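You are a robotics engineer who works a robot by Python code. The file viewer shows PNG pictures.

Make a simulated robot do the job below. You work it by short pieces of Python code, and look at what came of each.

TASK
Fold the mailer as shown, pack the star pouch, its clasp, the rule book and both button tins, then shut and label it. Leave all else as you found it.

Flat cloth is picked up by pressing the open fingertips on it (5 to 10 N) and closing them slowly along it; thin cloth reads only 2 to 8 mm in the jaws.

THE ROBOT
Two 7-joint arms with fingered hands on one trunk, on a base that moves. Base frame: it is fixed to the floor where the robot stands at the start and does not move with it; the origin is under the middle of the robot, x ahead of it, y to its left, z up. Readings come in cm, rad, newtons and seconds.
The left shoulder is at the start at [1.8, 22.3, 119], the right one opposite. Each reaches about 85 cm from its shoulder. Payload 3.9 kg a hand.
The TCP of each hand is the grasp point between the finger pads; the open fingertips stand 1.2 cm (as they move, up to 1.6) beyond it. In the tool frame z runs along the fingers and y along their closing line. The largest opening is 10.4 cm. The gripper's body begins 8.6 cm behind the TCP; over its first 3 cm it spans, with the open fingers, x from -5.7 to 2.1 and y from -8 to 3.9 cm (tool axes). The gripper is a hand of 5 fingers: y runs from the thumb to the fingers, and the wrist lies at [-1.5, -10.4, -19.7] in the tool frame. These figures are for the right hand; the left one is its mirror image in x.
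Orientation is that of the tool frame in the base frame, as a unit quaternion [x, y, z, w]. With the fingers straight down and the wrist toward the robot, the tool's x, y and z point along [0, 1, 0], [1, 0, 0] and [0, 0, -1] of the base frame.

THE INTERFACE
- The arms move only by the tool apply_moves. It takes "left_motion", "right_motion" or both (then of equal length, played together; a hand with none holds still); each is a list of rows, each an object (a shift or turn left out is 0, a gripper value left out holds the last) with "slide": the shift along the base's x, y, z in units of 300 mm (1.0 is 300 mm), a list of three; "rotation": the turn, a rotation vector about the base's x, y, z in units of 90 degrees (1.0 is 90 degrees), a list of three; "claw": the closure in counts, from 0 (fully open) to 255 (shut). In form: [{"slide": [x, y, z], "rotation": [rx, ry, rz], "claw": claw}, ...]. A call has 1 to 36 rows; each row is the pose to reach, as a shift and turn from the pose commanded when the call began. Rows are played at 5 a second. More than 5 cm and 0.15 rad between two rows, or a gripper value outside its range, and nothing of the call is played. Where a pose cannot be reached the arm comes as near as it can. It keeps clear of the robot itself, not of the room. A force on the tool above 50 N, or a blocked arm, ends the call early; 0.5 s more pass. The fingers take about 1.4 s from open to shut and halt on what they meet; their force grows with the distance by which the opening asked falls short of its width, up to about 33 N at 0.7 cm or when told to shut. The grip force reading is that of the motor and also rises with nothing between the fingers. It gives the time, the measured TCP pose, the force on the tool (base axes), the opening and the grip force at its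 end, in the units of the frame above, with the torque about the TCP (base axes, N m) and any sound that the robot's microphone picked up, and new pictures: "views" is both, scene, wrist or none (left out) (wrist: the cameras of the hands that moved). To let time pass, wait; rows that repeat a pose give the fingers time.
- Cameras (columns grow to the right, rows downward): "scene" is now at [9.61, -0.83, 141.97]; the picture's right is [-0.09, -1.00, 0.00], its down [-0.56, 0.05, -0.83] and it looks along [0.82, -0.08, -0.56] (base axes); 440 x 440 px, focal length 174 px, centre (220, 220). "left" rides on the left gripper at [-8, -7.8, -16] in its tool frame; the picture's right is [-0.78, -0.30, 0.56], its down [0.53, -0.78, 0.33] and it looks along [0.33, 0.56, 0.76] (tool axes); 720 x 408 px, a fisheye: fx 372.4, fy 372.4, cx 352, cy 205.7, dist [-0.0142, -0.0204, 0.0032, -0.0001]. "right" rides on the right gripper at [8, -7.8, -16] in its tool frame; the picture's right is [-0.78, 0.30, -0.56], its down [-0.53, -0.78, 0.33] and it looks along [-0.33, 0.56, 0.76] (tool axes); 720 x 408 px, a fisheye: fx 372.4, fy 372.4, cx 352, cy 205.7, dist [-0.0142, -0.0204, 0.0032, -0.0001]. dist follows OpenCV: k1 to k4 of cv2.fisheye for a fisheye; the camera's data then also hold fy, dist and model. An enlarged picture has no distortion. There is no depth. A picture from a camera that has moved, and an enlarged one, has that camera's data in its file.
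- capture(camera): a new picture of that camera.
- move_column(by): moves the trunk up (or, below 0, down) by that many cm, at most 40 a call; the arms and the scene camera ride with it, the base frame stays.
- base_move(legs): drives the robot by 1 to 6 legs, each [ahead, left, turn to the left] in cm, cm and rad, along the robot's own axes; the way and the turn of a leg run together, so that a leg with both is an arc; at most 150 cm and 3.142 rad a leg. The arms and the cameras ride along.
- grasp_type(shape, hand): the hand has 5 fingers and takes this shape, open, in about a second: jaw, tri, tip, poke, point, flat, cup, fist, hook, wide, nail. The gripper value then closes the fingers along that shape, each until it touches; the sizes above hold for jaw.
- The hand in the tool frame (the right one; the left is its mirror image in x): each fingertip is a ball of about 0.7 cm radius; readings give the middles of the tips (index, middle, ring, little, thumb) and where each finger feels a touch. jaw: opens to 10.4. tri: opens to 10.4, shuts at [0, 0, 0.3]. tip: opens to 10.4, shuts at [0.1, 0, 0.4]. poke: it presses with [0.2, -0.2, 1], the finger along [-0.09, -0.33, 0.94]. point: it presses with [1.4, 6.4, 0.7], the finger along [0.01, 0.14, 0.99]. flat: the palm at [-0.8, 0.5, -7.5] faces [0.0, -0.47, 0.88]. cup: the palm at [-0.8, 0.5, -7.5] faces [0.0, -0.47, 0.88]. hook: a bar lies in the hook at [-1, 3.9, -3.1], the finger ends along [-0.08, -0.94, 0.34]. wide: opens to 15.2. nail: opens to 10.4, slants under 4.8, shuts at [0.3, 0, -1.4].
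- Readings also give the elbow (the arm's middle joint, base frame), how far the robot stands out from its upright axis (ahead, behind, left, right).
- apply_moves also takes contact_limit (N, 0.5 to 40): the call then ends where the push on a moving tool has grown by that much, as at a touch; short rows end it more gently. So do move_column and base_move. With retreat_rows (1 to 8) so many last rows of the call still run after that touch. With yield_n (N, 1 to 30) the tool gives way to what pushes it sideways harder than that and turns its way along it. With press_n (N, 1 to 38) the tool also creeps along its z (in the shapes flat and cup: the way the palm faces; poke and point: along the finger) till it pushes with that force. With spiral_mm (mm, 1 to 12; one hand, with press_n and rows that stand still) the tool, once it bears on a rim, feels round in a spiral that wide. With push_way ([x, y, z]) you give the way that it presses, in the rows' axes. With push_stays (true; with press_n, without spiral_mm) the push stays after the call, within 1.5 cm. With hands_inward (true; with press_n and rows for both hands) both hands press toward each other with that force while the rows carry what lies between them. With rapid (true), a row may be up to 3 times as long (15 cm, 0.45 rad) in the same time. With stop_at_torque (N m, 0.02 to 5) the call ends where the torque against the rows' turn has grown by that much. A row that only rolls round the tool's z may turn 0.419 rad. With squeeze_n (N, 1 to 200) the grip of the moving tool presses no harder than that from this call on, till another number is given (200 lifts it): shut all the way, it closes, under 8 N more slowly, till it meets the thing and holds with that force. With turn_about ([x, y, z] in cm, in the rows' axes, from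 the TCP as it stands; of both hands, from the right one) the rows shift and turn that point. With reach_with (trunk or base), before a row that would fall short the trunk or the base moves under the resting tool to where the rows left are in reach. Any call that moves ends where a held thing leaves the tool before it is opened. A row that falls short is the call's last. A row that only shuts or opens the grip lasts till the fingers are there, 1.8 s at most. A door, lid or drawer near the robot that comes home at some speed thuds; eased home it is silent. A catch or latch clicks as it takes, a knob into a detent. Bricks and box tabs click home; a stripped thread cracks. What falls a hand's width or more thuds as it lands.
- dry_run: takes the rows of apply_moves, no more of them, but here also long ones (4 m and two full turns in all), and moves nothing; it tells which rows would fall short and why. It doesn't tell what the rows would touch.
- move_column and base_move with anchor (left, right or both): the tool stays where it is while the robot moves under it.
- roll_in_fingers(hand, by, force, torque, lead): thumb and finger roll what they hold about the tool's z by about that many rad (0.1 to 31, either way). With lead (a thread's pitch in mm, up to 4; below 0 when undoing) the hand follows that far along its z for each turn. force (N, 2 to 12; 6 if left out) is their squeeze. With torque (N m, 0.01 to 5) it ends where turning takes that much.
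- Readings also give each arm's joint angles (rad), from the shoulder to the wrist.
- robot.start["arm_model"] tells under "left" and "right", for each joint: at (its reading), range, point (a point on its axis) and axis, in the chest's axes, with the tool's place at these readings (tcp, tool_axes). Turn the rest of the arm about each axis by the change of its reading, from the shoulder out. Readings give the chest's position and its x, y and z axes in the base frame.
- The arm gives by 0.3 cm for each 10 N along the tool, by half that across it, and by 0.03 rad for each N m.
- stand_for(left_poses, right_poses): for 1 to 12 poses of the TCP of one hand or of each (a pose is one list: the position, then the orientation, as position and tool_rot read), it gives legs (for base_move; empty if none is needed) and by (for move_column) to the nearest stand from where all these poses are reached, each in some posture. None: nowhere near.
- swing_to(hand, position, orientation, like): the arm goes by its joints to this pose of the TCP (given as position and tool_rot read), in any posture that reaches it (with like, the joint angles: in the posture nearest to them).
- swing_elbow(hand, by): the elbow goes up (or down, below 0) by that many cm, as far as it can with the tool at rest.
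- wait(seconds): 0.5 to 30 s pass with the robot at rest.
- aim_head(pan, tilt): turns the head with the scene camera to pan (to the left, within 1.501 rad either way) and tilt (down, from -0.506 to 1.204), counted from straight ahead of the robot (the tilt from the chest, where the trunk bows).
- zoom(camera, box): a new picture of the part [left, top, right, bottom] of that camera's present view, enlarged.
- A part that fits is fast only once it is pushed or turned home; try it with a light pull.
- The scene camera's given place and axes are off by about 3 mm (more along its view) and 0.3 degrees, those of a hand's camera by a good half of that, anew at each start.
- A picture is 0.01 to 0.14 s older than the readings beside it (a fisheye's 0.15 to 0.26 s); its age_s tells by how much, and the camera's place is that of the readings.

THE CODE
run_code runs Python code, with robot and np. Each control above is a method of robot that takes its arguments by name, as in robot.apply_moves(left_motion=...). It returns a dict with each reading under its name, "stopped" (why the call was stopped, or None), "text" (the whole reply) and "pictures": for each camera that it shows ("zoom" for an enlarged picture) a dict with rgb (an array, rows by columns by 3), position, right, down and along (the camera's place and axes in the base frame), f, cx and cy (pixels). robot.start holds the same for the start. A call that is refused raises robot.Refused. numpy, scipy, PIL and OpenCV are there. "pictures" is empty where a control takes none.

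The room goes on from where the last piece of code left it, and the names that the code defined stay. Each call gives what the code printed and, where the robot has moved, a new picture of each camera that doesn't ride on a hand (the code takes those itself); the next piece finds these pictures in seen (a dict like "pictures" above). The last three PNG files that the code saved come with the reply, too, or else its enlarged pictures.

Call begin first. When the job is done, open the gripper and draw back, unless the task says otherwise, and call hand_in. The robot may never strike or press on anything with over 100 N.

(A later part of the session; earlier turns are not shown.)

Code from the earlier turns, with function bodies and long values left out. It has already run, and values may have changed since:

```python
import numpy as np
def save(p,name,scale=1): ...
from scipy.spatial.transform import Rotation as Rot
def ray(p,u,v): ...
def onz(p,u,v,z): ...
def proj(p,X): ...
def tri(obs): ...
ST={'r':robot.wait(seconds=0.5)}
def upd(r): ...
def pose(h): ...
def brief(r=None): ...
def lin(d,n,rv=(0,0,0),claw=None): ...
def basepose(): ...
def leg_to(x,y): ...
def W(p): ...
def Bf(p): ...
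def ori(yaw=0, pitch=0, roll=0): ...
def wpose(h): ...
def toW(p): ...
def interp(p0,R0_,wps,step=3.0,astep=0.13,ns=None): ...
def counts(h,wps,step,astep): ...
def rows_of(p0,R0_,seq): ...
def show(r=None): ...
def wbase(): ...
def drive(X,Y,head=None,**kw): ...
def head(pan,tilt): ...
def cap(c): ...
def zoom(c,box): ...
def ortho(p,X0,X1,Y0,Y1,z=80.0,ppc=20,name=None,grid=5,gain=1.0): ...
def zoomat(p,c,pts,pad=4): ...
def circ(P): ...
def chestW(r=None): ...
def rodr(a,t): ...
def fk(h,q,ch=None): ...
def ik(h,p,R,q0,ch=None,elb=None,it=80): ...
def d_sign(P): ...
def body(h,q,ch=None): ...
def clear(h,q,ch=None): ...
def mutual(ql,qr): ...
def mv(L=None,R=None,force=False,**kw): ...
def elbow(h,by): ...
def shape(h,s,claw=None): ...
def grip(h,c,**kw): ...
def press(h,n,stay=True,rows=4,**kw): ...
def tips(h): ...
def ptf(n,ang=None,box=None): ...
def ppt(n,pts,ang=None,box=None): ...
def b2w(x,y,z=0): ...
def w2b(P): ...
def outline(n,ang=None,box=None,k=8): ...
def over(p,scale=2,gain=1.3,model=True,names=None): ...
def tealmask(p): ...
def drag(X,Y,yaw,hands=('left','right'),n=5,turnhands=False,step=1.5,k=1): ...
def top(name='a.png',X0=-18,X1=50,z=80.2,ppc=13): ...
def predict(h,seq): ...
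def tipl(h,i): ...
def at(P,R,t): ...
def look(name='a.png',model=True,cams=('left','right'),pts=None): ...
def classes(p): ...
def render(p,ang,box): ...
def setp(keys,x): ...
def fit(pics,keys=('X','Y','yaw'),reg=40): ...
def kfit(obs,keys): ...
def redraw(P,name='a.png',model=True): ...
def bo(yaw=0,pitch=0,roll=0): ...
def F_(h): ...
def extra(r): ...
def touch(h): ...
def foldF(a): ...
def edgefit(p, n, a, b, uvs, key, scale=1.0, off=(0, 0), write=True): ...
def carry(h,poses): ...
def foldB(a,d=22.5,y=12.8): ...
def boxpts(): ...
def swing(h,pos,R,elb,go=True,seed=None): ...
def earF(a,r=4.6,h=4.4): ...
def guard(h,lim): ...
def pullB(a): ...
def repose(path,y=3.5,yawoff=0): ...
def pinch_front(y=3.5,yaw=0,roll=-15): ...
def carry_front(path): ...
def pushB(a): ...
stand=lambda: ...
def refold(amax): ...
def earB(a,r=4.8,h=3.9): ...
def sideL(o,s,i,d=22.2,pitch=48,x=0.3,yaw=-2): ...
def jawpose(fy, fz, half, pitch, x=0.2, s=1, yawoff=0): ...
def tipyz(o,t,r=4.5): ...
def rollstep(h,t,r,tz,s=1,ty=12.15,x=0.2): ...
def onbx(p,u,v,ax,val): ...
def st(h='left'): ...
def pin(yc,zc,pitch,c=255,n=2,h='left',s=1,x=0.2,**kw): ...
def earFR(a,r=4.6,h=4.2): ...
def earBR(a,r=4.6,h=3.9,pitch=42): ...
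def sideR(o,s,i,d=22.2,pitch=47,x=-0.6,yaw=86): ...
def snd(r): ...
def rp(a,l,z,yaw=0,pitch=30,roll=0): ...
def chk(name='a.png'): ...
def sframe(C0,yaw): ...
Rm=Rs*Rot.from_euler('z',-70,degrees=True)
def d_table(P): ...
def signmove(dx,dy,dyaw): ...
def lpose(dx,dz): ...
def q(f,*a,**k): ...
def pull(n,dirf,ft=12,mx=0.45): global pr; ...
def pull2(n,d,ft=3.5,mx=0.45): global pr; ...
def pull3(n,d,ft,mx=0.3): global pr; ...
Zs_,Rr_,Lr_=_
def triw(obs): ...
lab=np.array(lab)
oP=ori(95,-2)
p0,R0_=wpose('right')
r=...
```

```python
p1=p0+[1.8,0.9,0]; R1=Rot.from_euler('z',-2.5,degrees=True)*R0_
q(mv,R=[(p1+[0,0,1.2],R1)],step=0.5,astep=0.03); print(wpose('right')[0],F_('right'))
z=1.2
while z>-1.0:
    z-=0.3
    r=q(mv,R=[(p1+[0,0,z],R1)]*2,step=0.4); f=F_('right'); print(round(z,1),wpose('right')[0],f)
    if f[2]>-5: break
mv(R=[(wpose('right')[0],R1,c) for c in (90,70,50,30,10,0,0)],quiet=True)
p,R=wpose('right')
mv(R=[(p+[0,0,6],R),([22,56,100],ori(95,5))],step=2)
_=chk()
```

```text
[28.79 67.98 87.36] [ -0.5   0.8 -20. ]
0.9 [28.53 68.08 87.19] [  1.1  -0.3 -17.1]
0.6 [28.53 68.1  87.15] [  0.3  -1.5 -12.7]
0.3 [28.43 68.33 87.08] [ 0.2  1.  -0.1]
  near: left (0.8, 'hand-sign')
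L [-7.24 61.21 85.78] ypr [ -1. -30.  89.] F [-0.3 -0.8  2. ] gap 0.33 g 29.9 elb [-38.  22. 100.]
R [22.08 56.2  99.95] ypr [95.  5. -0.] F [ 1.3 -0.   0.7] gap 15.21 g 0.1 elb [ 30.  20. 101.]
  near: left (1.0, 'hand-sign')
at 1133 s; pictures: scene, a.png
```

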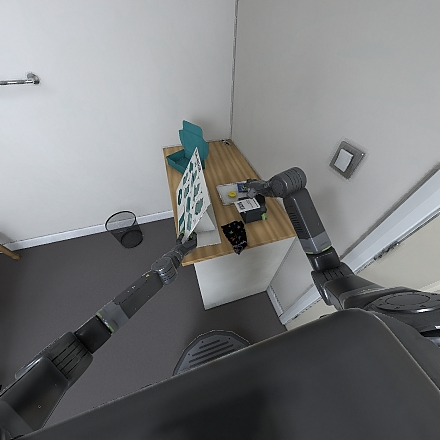

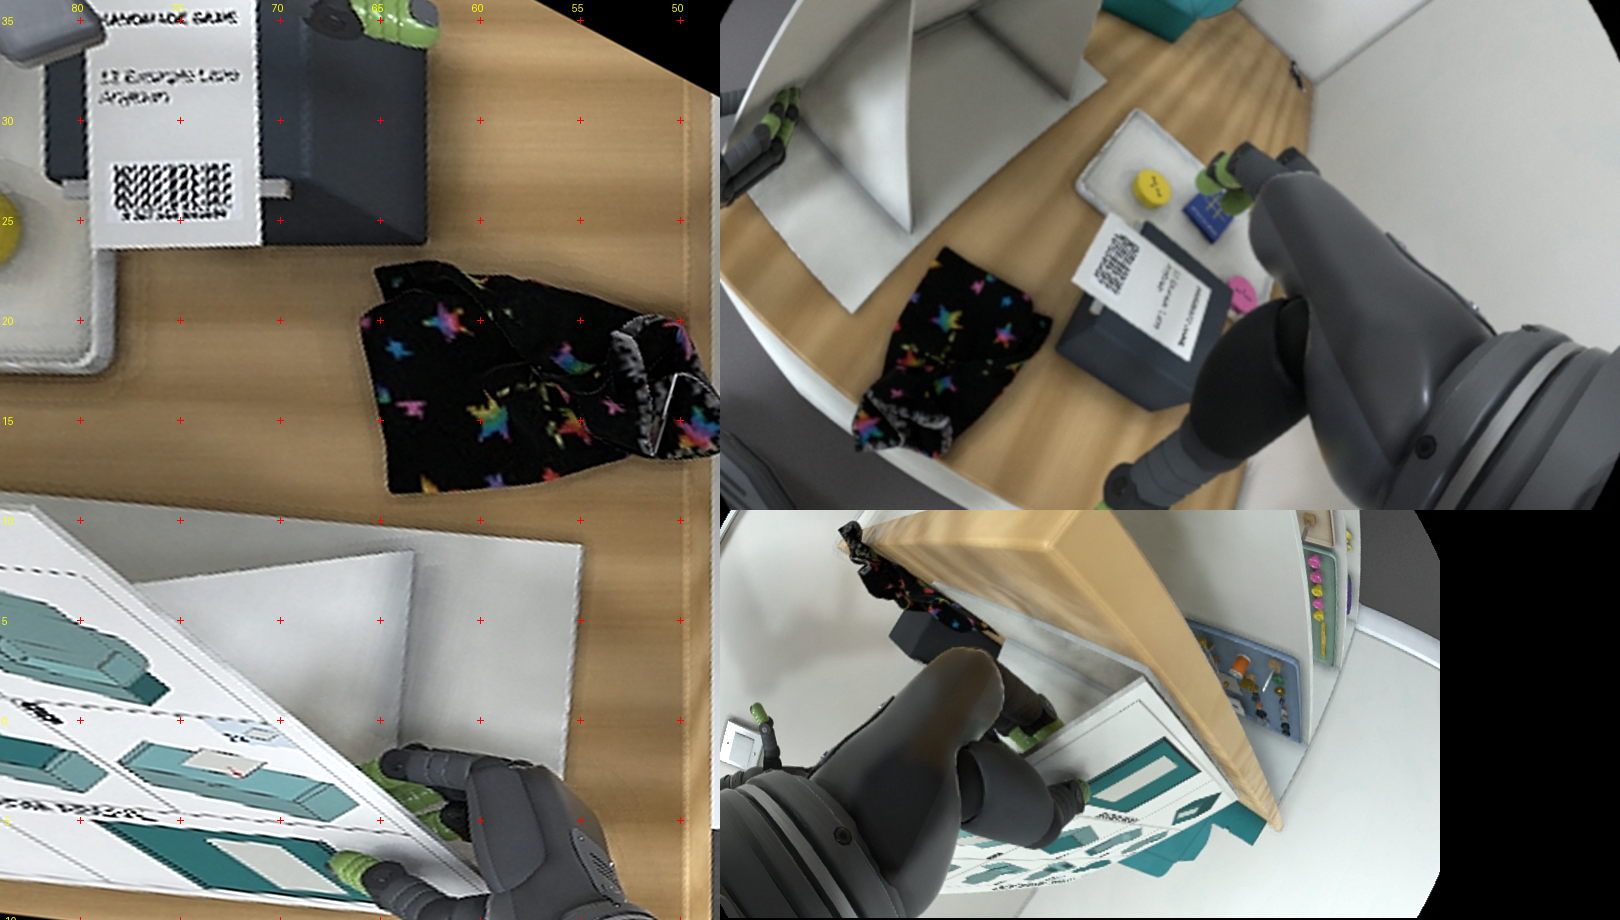

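```python
shape('right','jaw',130)
o=ori(92,0)
mv(R=[([16.3,57.2,90],o),([16.3,57.2,84],o)],step=2,quiet=True)
mv(R=[([16.3,57.2,81.2],o)],step=1,contact_limit=3,quiet=True); print(wpose('right')[0])
rows=[{'claw':130}]*4+[{'claw':int(c),'slide':[0,0,1e-5*i]} for i,c in enumerate(np.linspace(136,255,18))]+[{'claw':255}]*3
r=upd(robot.apply_moves(right_motion=rows,press_n=7,squeeze_n=22)); show(r); print(touch('right'))
p,R=wpose('right')
mv(R=[(p+[0,0,4],R)],step=0.8,contact_limit=5)
_=chk()
```

```text
right gap 5.0 g 0.1
  near: left (1.0, 'hand-sign')
  > stopped in row 3 (right hand): the force on the tool changed by as much as was asked; the commanded pose now lies on the row's line, as far along as the tool got
  near: left (0.9, 'hand-sign')
[16.32 57.28 81.33]
L [-7.18 61.17 85.74] ypr [ -1. -30.  89.] F [1.4 0.3 0.3] gap 0.28 g 30.0 elb [-38.  22. 100.]
R [16.34 57.33 81.2 ] ypr [92.  1. -0.] F [ 1.2 -1.3  7.9] gap 0.79 g 22.3 elb [24. 17. 98.]
[]
L [-7.16 61.21 85.73] ypr [ -1. -30.  89.] F [-0.3 -0.6 -0.1] gap 0.27 g 30.3 elb [-38.  22. 100.]
R [16.34 57.35 84.77] ypr [92.  0. -0.] F [ 0.3 -0.4  0.5] gap 0.7 g 22.3 elb [25. 18. 98.]
  near: left (0.8, 'hand-sign')
at 1151 s; pictures: scene, a.png
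```

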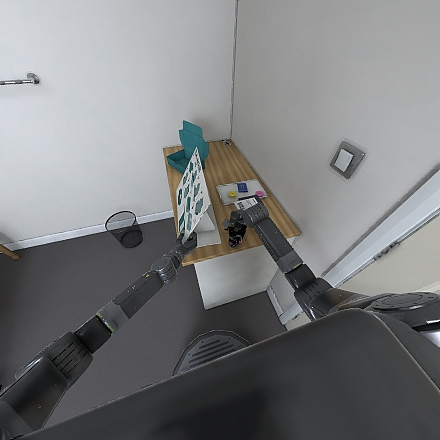

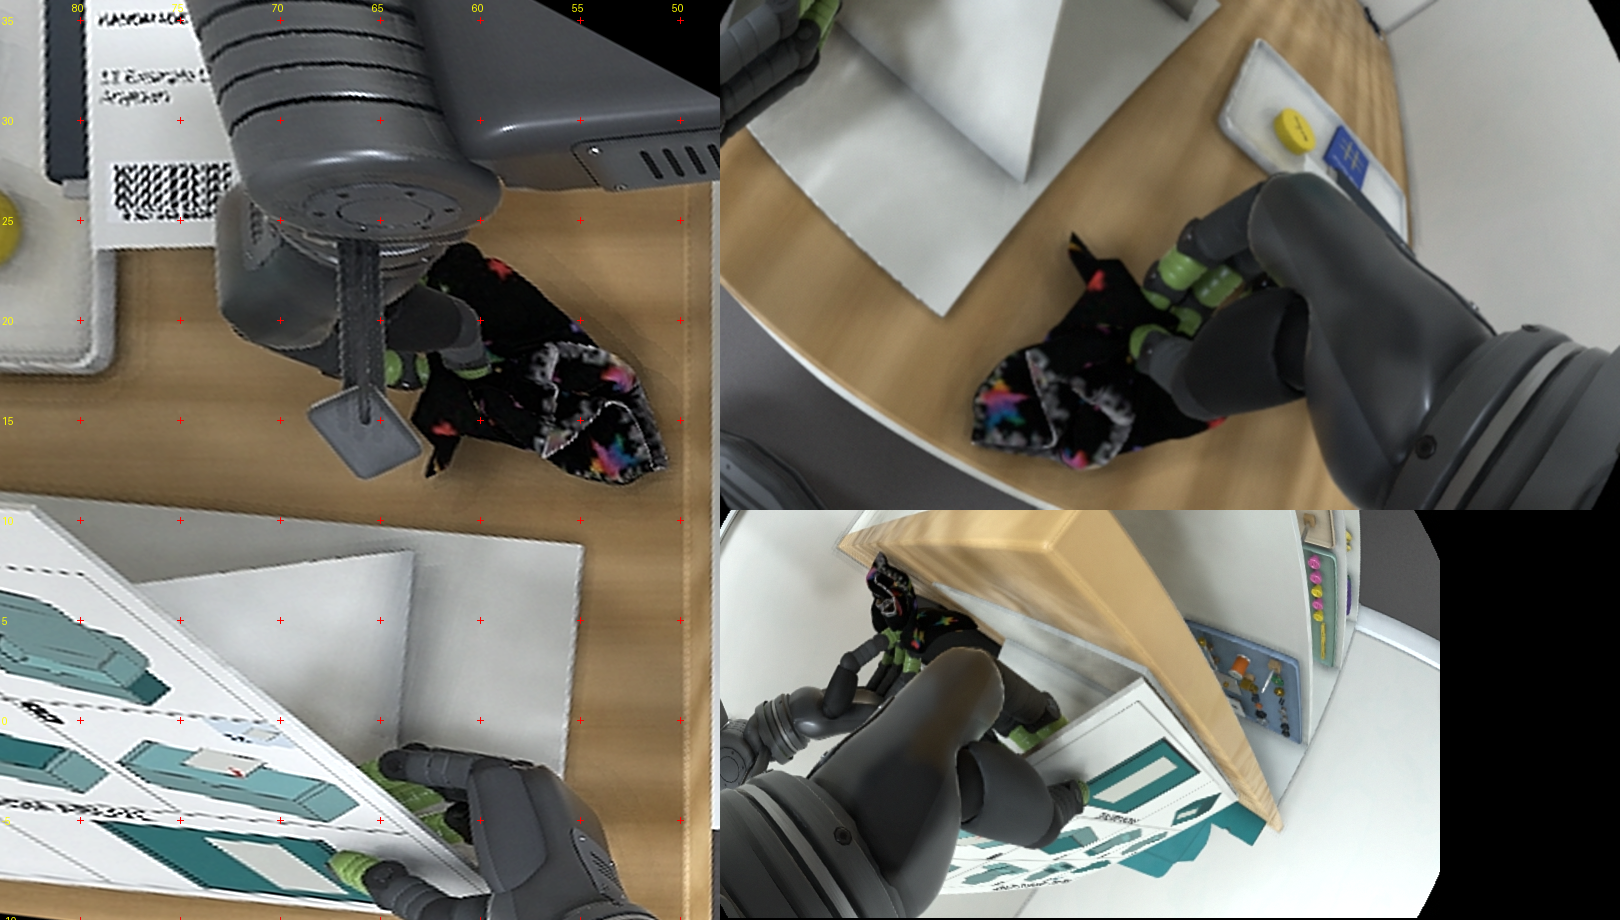

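```python
mv(R=[([17,56,95],ori(92,0)),([20,54,108],ori(92,5))],step=2.5,quiet=True)
pL,RL=wpose('left'); c=np.array([8.7,54.9,0]); Q=Rot.from_euler('z',5.5,degrees=True)
tgt=(np.array([12.15,56.6,0])+Q.apply(pL-c)+[0,0,0.1],Q*RL)
mv(L=[tgt],step=0.7,astep=0.03,force=True)
_=chk()
```

```text
near: left (0.8, 'hand-sign')
pred left (-0.5, 'hand-sign') err 0.0 elb [-33.  22.  99.] [ 0.49  0.17 -1.07  1.29 -0.61 -0.43 -0.78]
L [-4.29 61.44 85.91] ypr [  5. -30.  89.] F [ 0.7  0.2 -1.2] gap 0.34 g 29.9 elb [-33.  22.  99.]
R [ 19.94  53.99 107.97] ypr [92.  5. -0.] F [-0.3  0.2  0. ] gap 0.7 g 22.5 elb [ 29.  24. 103.]
  near: left (-0.4, 'hand-sign')
at 1155 s; pictures: scene, a.png
```

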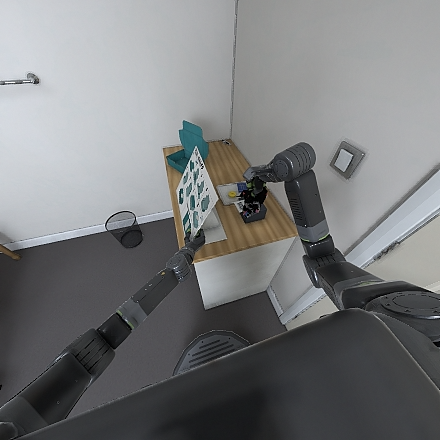

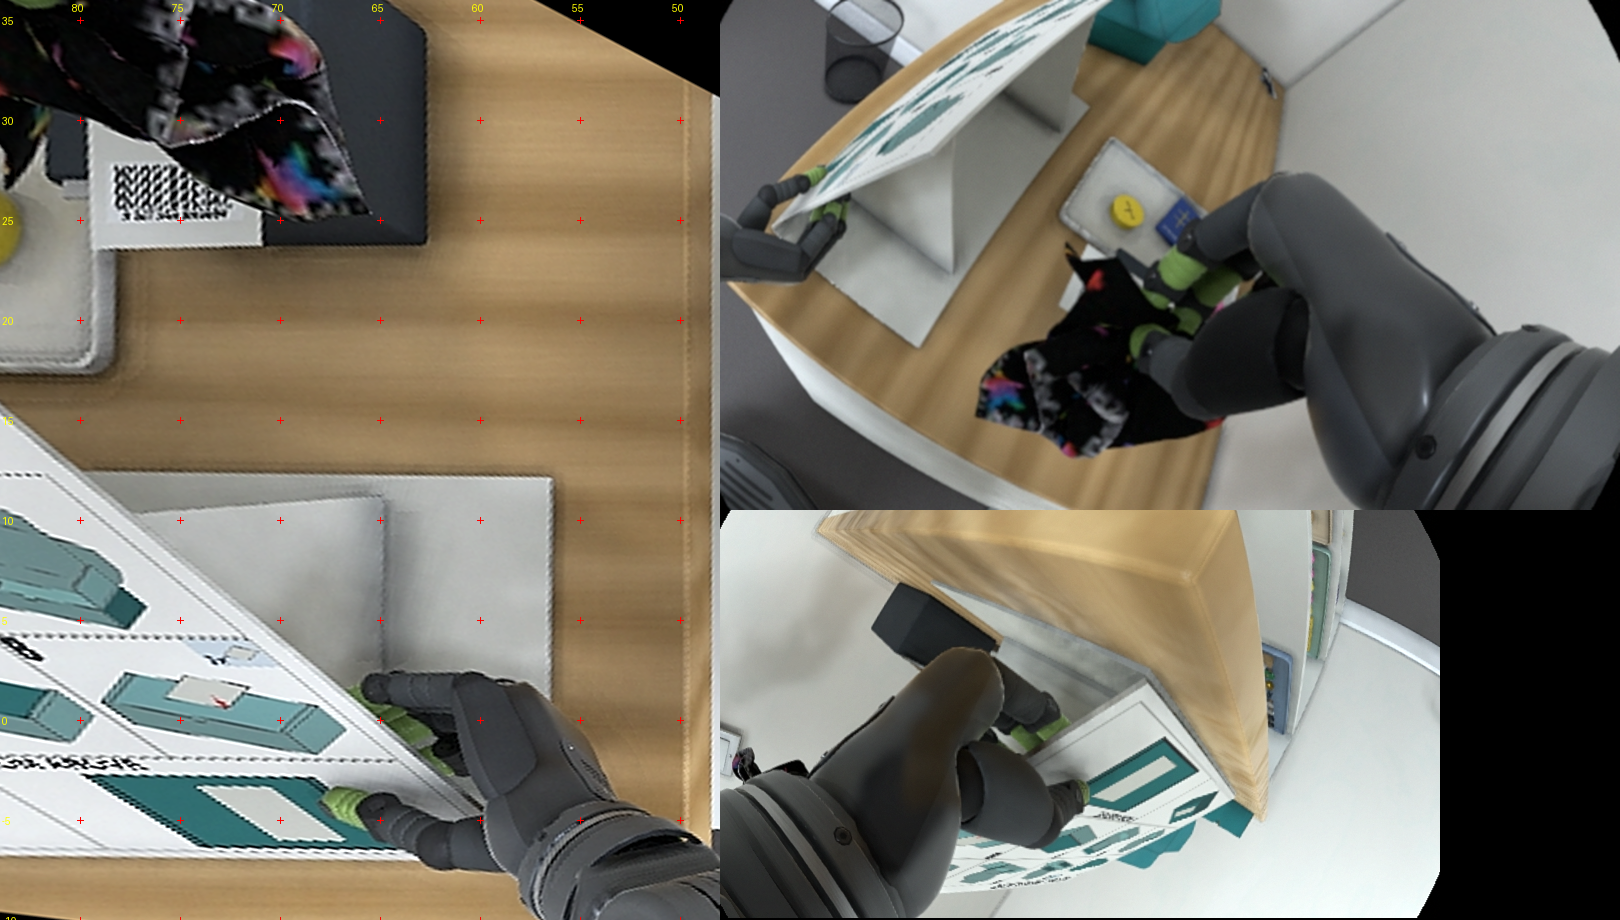

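```python
pL,RL=wpose('left')
q(mv,L=[(pL+[0,0,0.001*i],RL,c) for i,c in enumerate((235,215,190,165,140,140))],force=True)
q(mv,L=[(pL+[0.8,-11,0.3],RL)],step=1.2,force=True,contact_limit=4); show()
mv(L=[([-9,50,89],RL),([-16,51,96],Rm),([-24,56,104],ori(90,60)),rp(52,20,114,0,35)],quiet=True)
mv(R=[rp(52,-22,122,0,25)])
print(ST['r']['stands out'])
_=chk()
```

```text
L [-3.48 50.25 86.18] ypr [  5. -30.  89.] F [ 0.1 -0.3 -1.7] gap 4.68 g 0.2 elb [-36.  15.  97.]
R [ 19.91  53.92 108.  ] ypr [92.  5. -0.] F [-0.1 -0.1 -0.1] gap 0.7 g 22.2 elb [ 29.  24. 103.]
L [-27.6   57.23 114.03] ypr [91. 35. -0.] F [-0.6  0.  -0.6] gap 4.68 g 0.1 elb [-37.  22. 100.]
R [ 14.26  57.23 121.95] ypr [90. 25.  0.] F [0.1 0.1 0.1] gap 0.69 g 21.8 elb [ 26.  31. 108.]
[56.4, 30.4, 36.2, 40.0]
at 1171 s; pictures: scene, a.png
```

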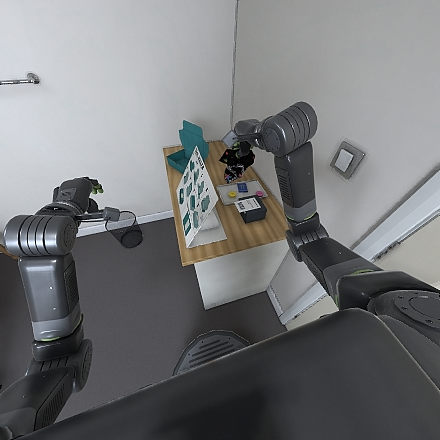

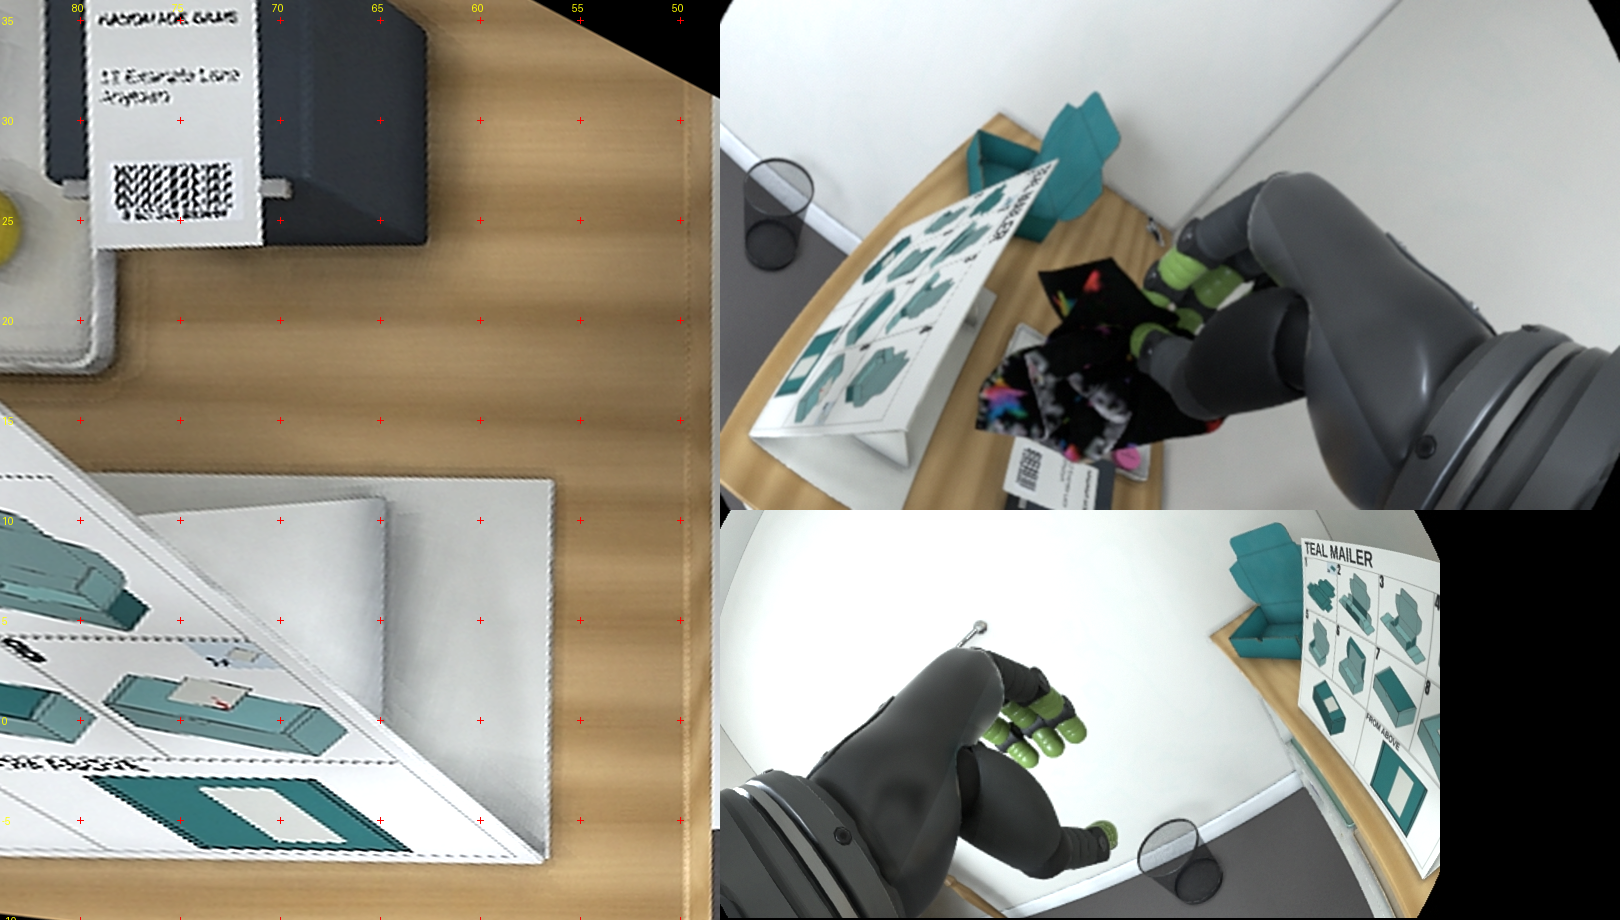

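```python
q(drive,-7,-4); q(drive,-60,-4); q(drive,-60,84,26); 
drive(-44,97)
head(0.0,0.85)
P=look('a.png',pts=[b2w(x,y,z) for x in(-20,15) for y in(-25,18) for z in(0,30)])
```

```text
base [-43.78  97.42  26.57]
L [ -5.86 138.5  113.99] ypr [26. 35.  0.] F [-0.9  0.7 -0.4] gap 4.68 g 0.1 elb [-42. 132. 100.]
R [ 12.6  100.77 122.04] ypr [26. 25.  0.] F [-0.8 -0.4  0.1] gap 0.69 g 21.6 elb [ -6.  79. 108.]
at 1188 s; pictures: scene, a.png
```

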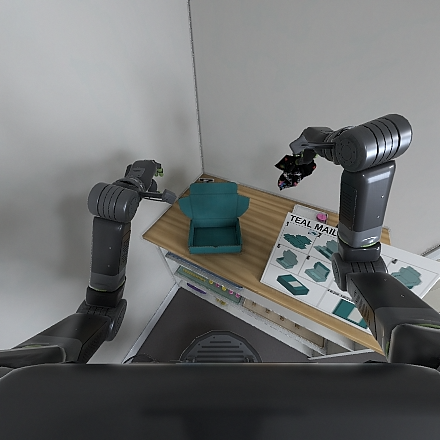

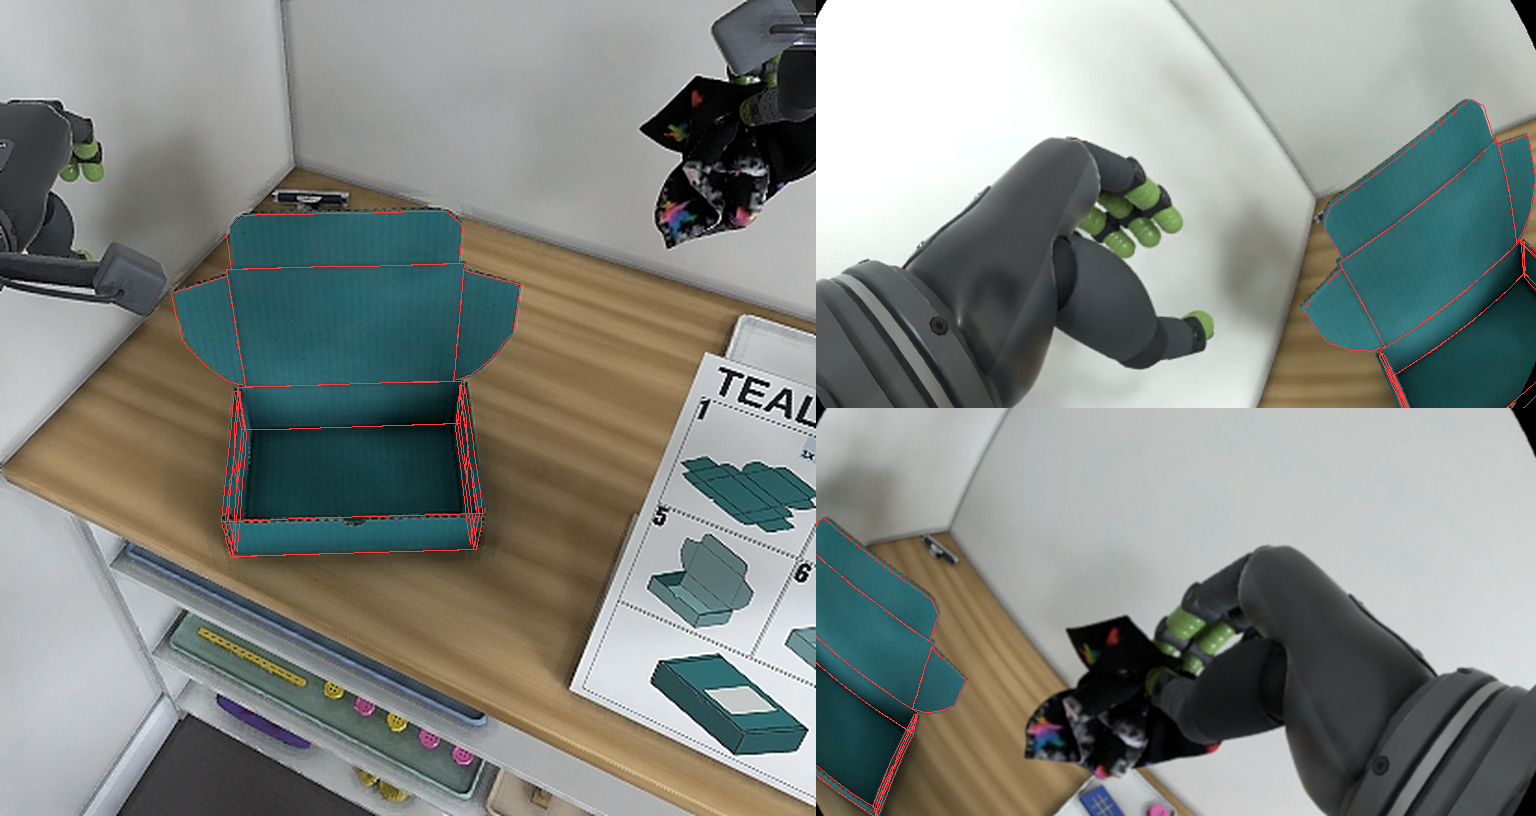

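```python
mv(L=[([-10,141,104],ori(0,25)),([-10,143,94],ori(-25,25))],quiet=True)
mv(R=[([2,110,116],bo(0,12)),(b2w(0,-3,28),bo(0,6)),(b2w(1.5,0,17),bo(0,0))],step=2.5)
P=look('a.png',pts=[b2w(x,y,z) for x in(-10,10) for y in(-14,14) for z in(0,20)])
```

```text
pred left (-0.7, 'fore-lwall') err 0.0 elb [-53. 139. 103.] [ 0.31  0.63 -0.11  1.54  1.49 -1.07 -0.97]
Traceback (most recent call last):
  File "code177", line 1, in <module>
    mv(L=[([-10,141,104],ori(0,25)),([-10,143,94],ori(-25,25))],quiet=True)
    ~~^^^^^^^^^^^^^^^^^^^^^^^^^^^^^^^^^^^^^^^^^^^^^^^^^^^^^^^^^^^^^^^^^^^^^
  File "code22", line 40, in mv
    if not ok and not force and not kw.get('dry'): raise RuntimeError('clearance')
                                                   ^^^^^^^^^^^^^^^^^^^^^^^^^^^^^^^
RuntimeError: clearance
at 1188 s; pictures: none, as the robot has not moved
```

```python
mv(L=[([-12,141,96],ori(5,28))],quiet=True)
mv(R=[([2,110,116],bo(0,12)),(b2w(0,-3,28),bo(0,6)),(b2w(1.5,0,17),bo(0,0))],step=2.5)
P=look('a.png',pts=[b2w(x,y,z) for x in(-10,10) for y in(-14,14) for z in(0,20)])
```

```text
pred right (6.7, 'upper-sign') err 0.8 elb [-11.  90. 107.] [ 0.84  0.   -0.81  1.4   0.16 -1.52  0.77]
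L [-12.1  141.03  95.88] ypr [ 5. 28. -0.] F [ 0.3  0.2 -0.3] gap 4.68 g 0.1 elb [-59. 135. 100.]
R [  4.94 124.37  97.1 ] ypr [29. -0.  0.] F [0.5 1.1 0.5] gap 0.69 g 22.0 elb [ -7.  89. 109.]
at 1196 s; pictures: scene, a.png
```

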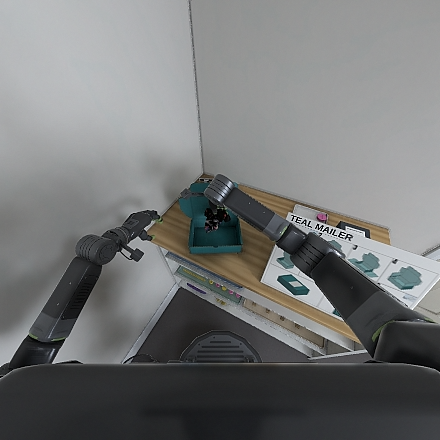

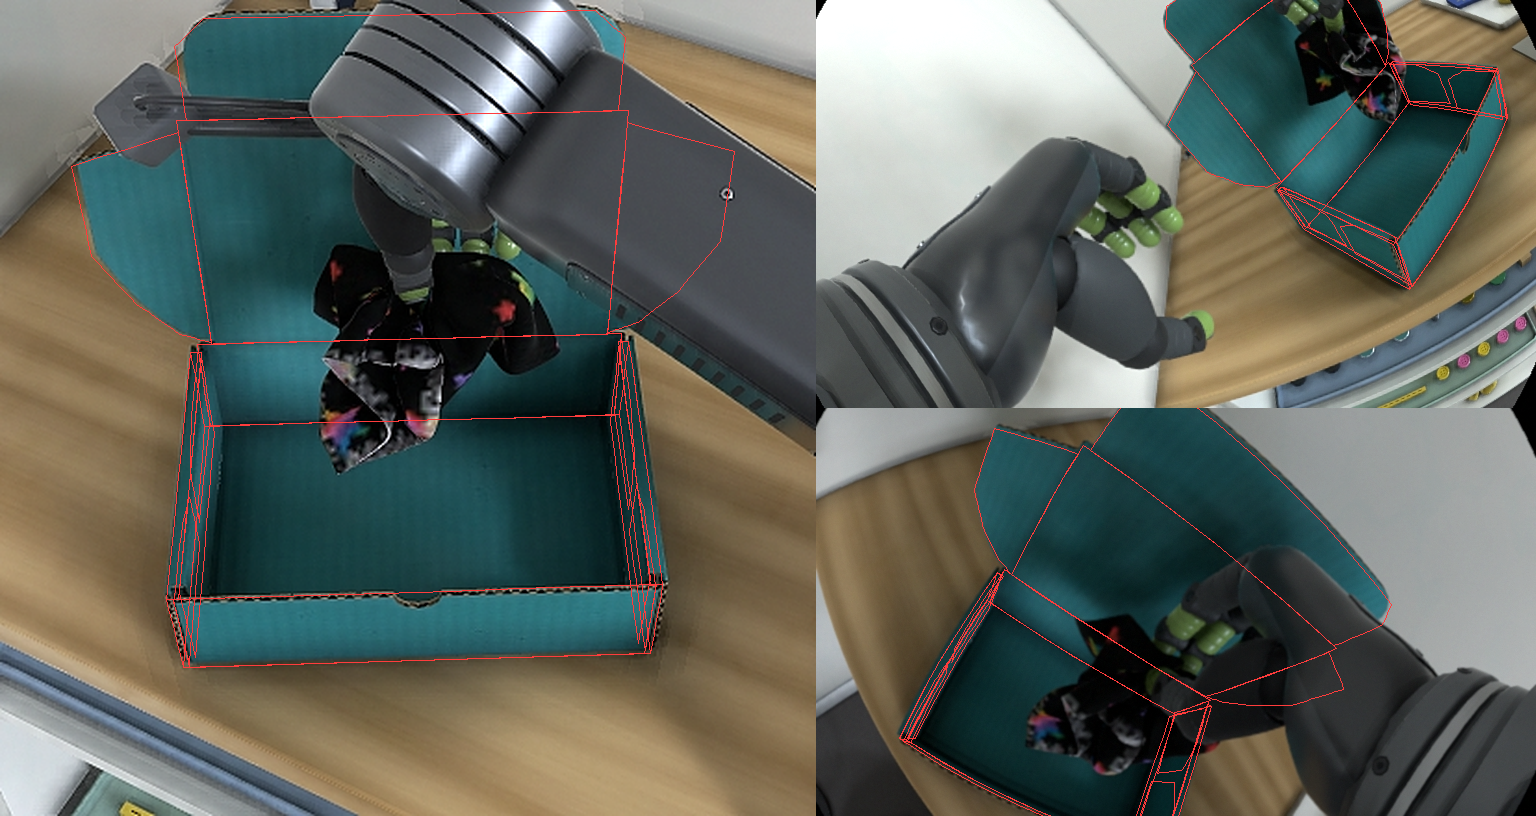

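```python
w=[(b2w(0,0,17),bo(40,0)),(b2w(-0.5,0.5,15),bo(82,0)),(b2w(-0.5,0.5,4),bo(82,0))]
mv(R=w,dry=True)
```

```text
pred right (2.4, 'fore-sign') err 0.0 elb [ -8.  89. 109.] [ 0.95  0.08 -1.02  0.79  1.37 -1.06 -1.06]
mutual (20.6, 'Lhand-Rhand')
every row is in reach
right fingertips at the last pose, as now bent (base frame): [[117.8, 40.9, 83.8], [118.8, 39.3, 83.8], [119.6, 37.9, 84.1], [120.8, 37.0, 85.3], [117.2, 39.6, 84.1]]
at 1196 s; pictures: scene
```

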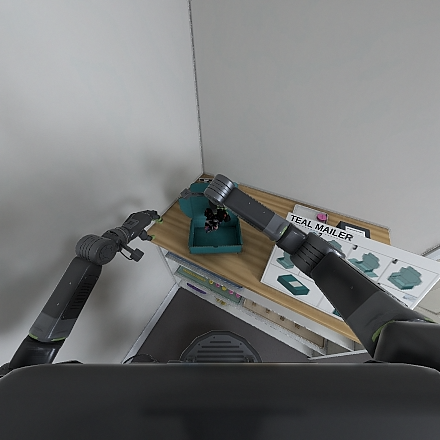

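```python
for wp in [(b2w(0,0,17),bo(30,-5)),(b2w(-0.5,0.5,16),bo(55,-10)),(b2w(-0.5,0.5,14),bo(72,-12)),(b2w(-0.5,0.5,9),bo(72,-12))]:
    mv(R=[wp],step=2,quiet=True); c=clear('right',ST['r']['right_joint angles']); print(c,np.round(W(np.array(ST['r']['right_elbow'],float))))
    assert c[0]>1.5
P=look('a.png',pts=[b2w(x,y,z) for x in(-10,10) for y in(-14,14) for z in(0,14)])
```

```text
(7.5, 'upper-sign') [ -6.  86. 110.]
(7.5, 'fore-sign') [ -6.  88. 113.]
(7.1, 'fore-sign') [ -6.  90. 113.]
(6.0, 'fore-sign') [ -7.  90. 111.]
at 1202 s; pictures: scene, a.png
```

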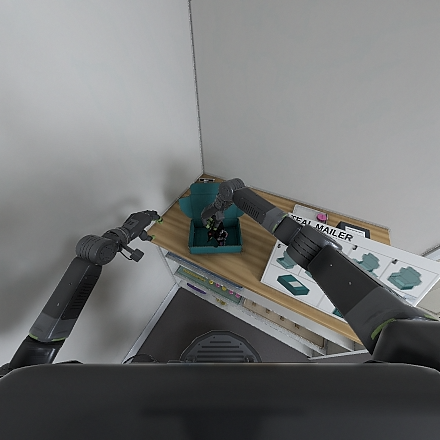

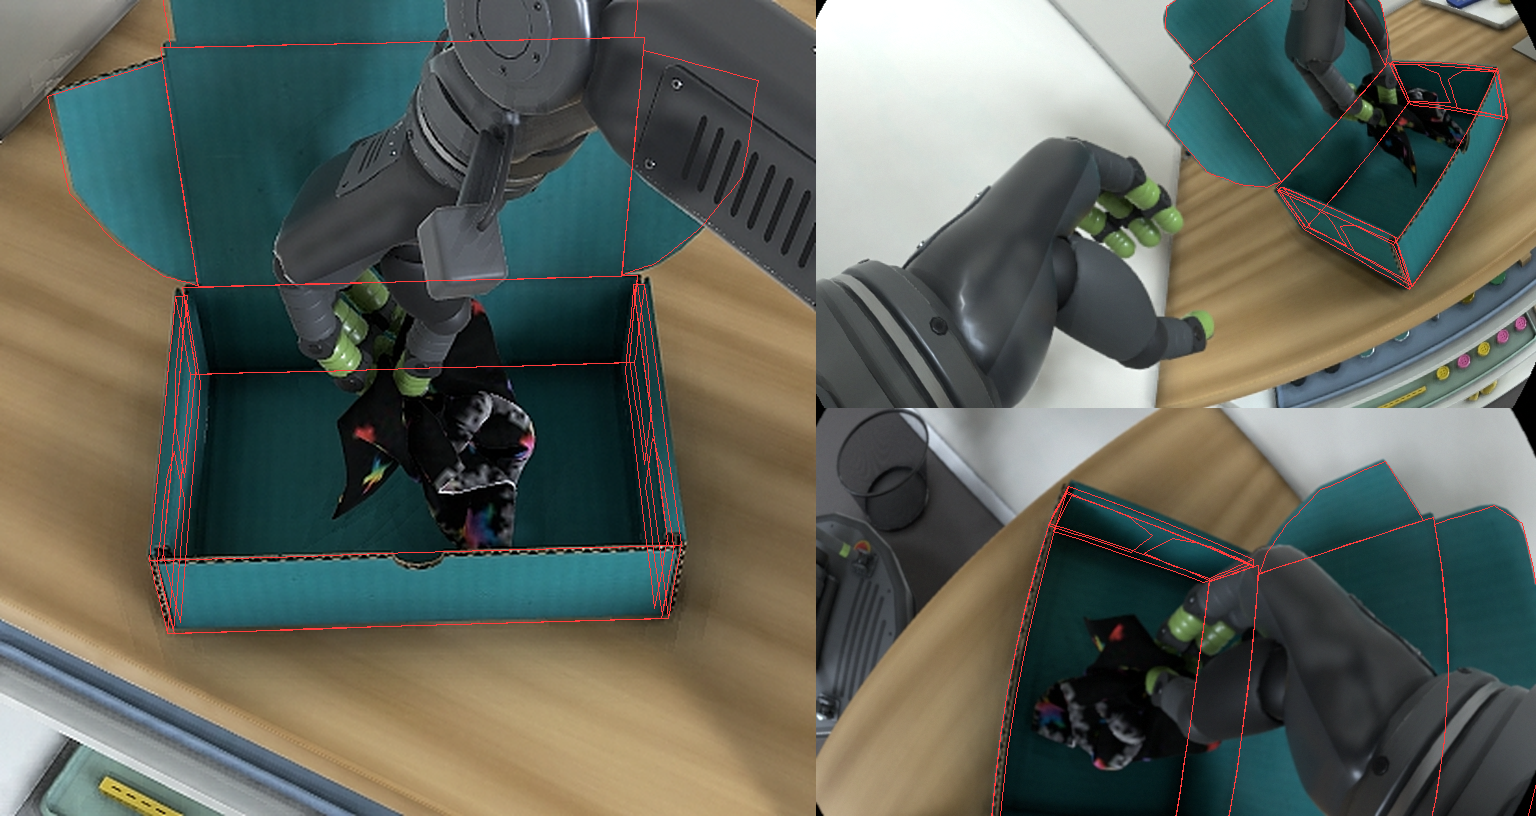

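```python
o=bo(76,-6)
mv(R=[(b2w(0.3,0.5,6),o),(b2w(0.3,0.5,2.6),o)],step=0.8,contact_limit=5)
print(clear('right',ST['r']['right_joint angles']))
p,R=wpose('right')
mv(R=[(p+[0,0,0.001*i],R,c) for i,c in enumerate((230,200,170,140,110,80,50,30,30))],quiet=True)
mv(R=[(p+[0,0,9],R),(b2w(-4,-8,22),bo(40,0))],step=2,quiet=True)
P=look('a.png',pts=[b2w(x,y,z) for x in(-10,10) for y in(-14,14) for z in(0,10)])
```

```text
L [-12.1  141.04  95.88] ypr [ 5. 28. -0.] F [-0.7 -0.2  0.3] gap 4.68 g 0.0 elb [-59. 135. 100.]
R [  3.59 124.19  82.76] ypr [104.  -6.  -0.] F [-0.1 -0.1  0.6] gap 0.63 g 21.9 elb [ -9.  91. 109.]
(4.1, 'fore-sign')
at 1213 s; pictures: scene, a.png
```

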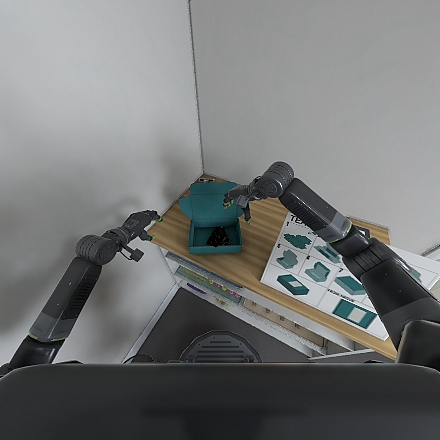

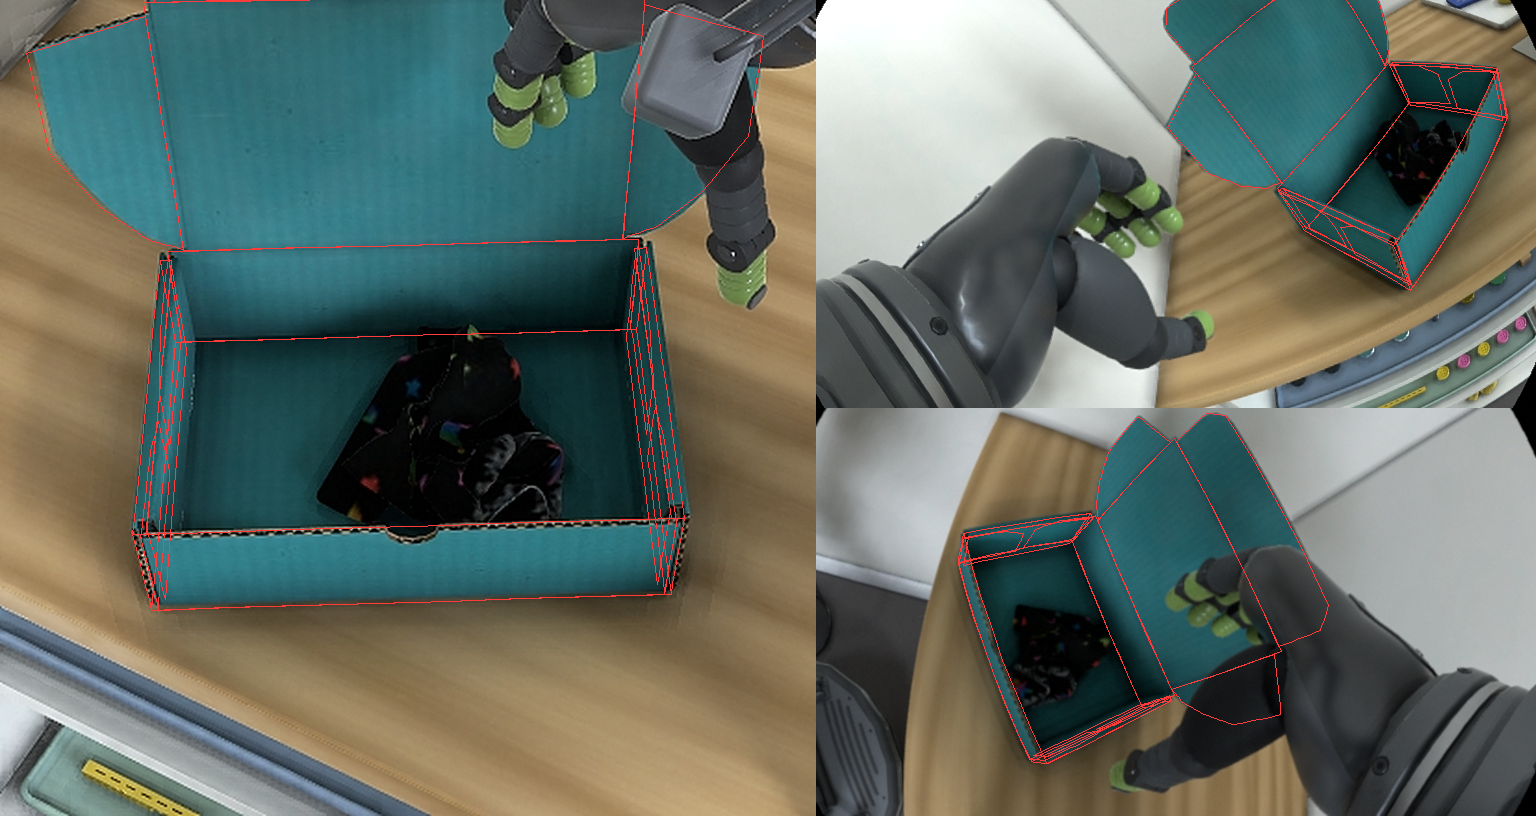

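```python
mv(R=[([-6,104,110],bo(0,20),0)],quiet=True)
mv(L=[([-8,141,114],ori(10,35),0),([12,141,114],ori(15,40))])
Lr=cap('left'); S=cap('scene')
box=[[x,y,80.5] for x in(36,48) for y in(143,157)]
Zl=zoomat(Lr,'left',box); over(Zl,1.4,1.4,False).save('a.png')
Zs=zoomat(S,'scene',box); over(Zs,2,1.4,False).save('b.png')
ortho(Zl,32,50,140,158,z=80.5,ppc=50,name='c.png',grid=2)
```

```text
pred right (6.6, 'upper-sign') err 2.6 elb [ -7.  73. 108.] [ 0.78  0.56 -0.92  2.49  0.17 -1.98  1.08]
  > right hand out of reach, approached as far as the arm can: row 6 (row 6: joint 4 at its end (1 is at the shoulder); short by 1.8 cm and 0.087 rad)
L [ 11.94 140.89 114.14] ypr [15. 40.  0.] F [ 0.   0.1 -0.5] gap 9.92 g 0.1 elb [-34. 134. 106.]
R [ -4.76 105.29 109.15] ypr [33. 18. -1.] F [ 0.3 -0.9  0.2] gap 10.12 g 0.1 elb [ -7.  73. 108.]
at 1219 s; pictures: scene, a.png, b.png, c.png
```

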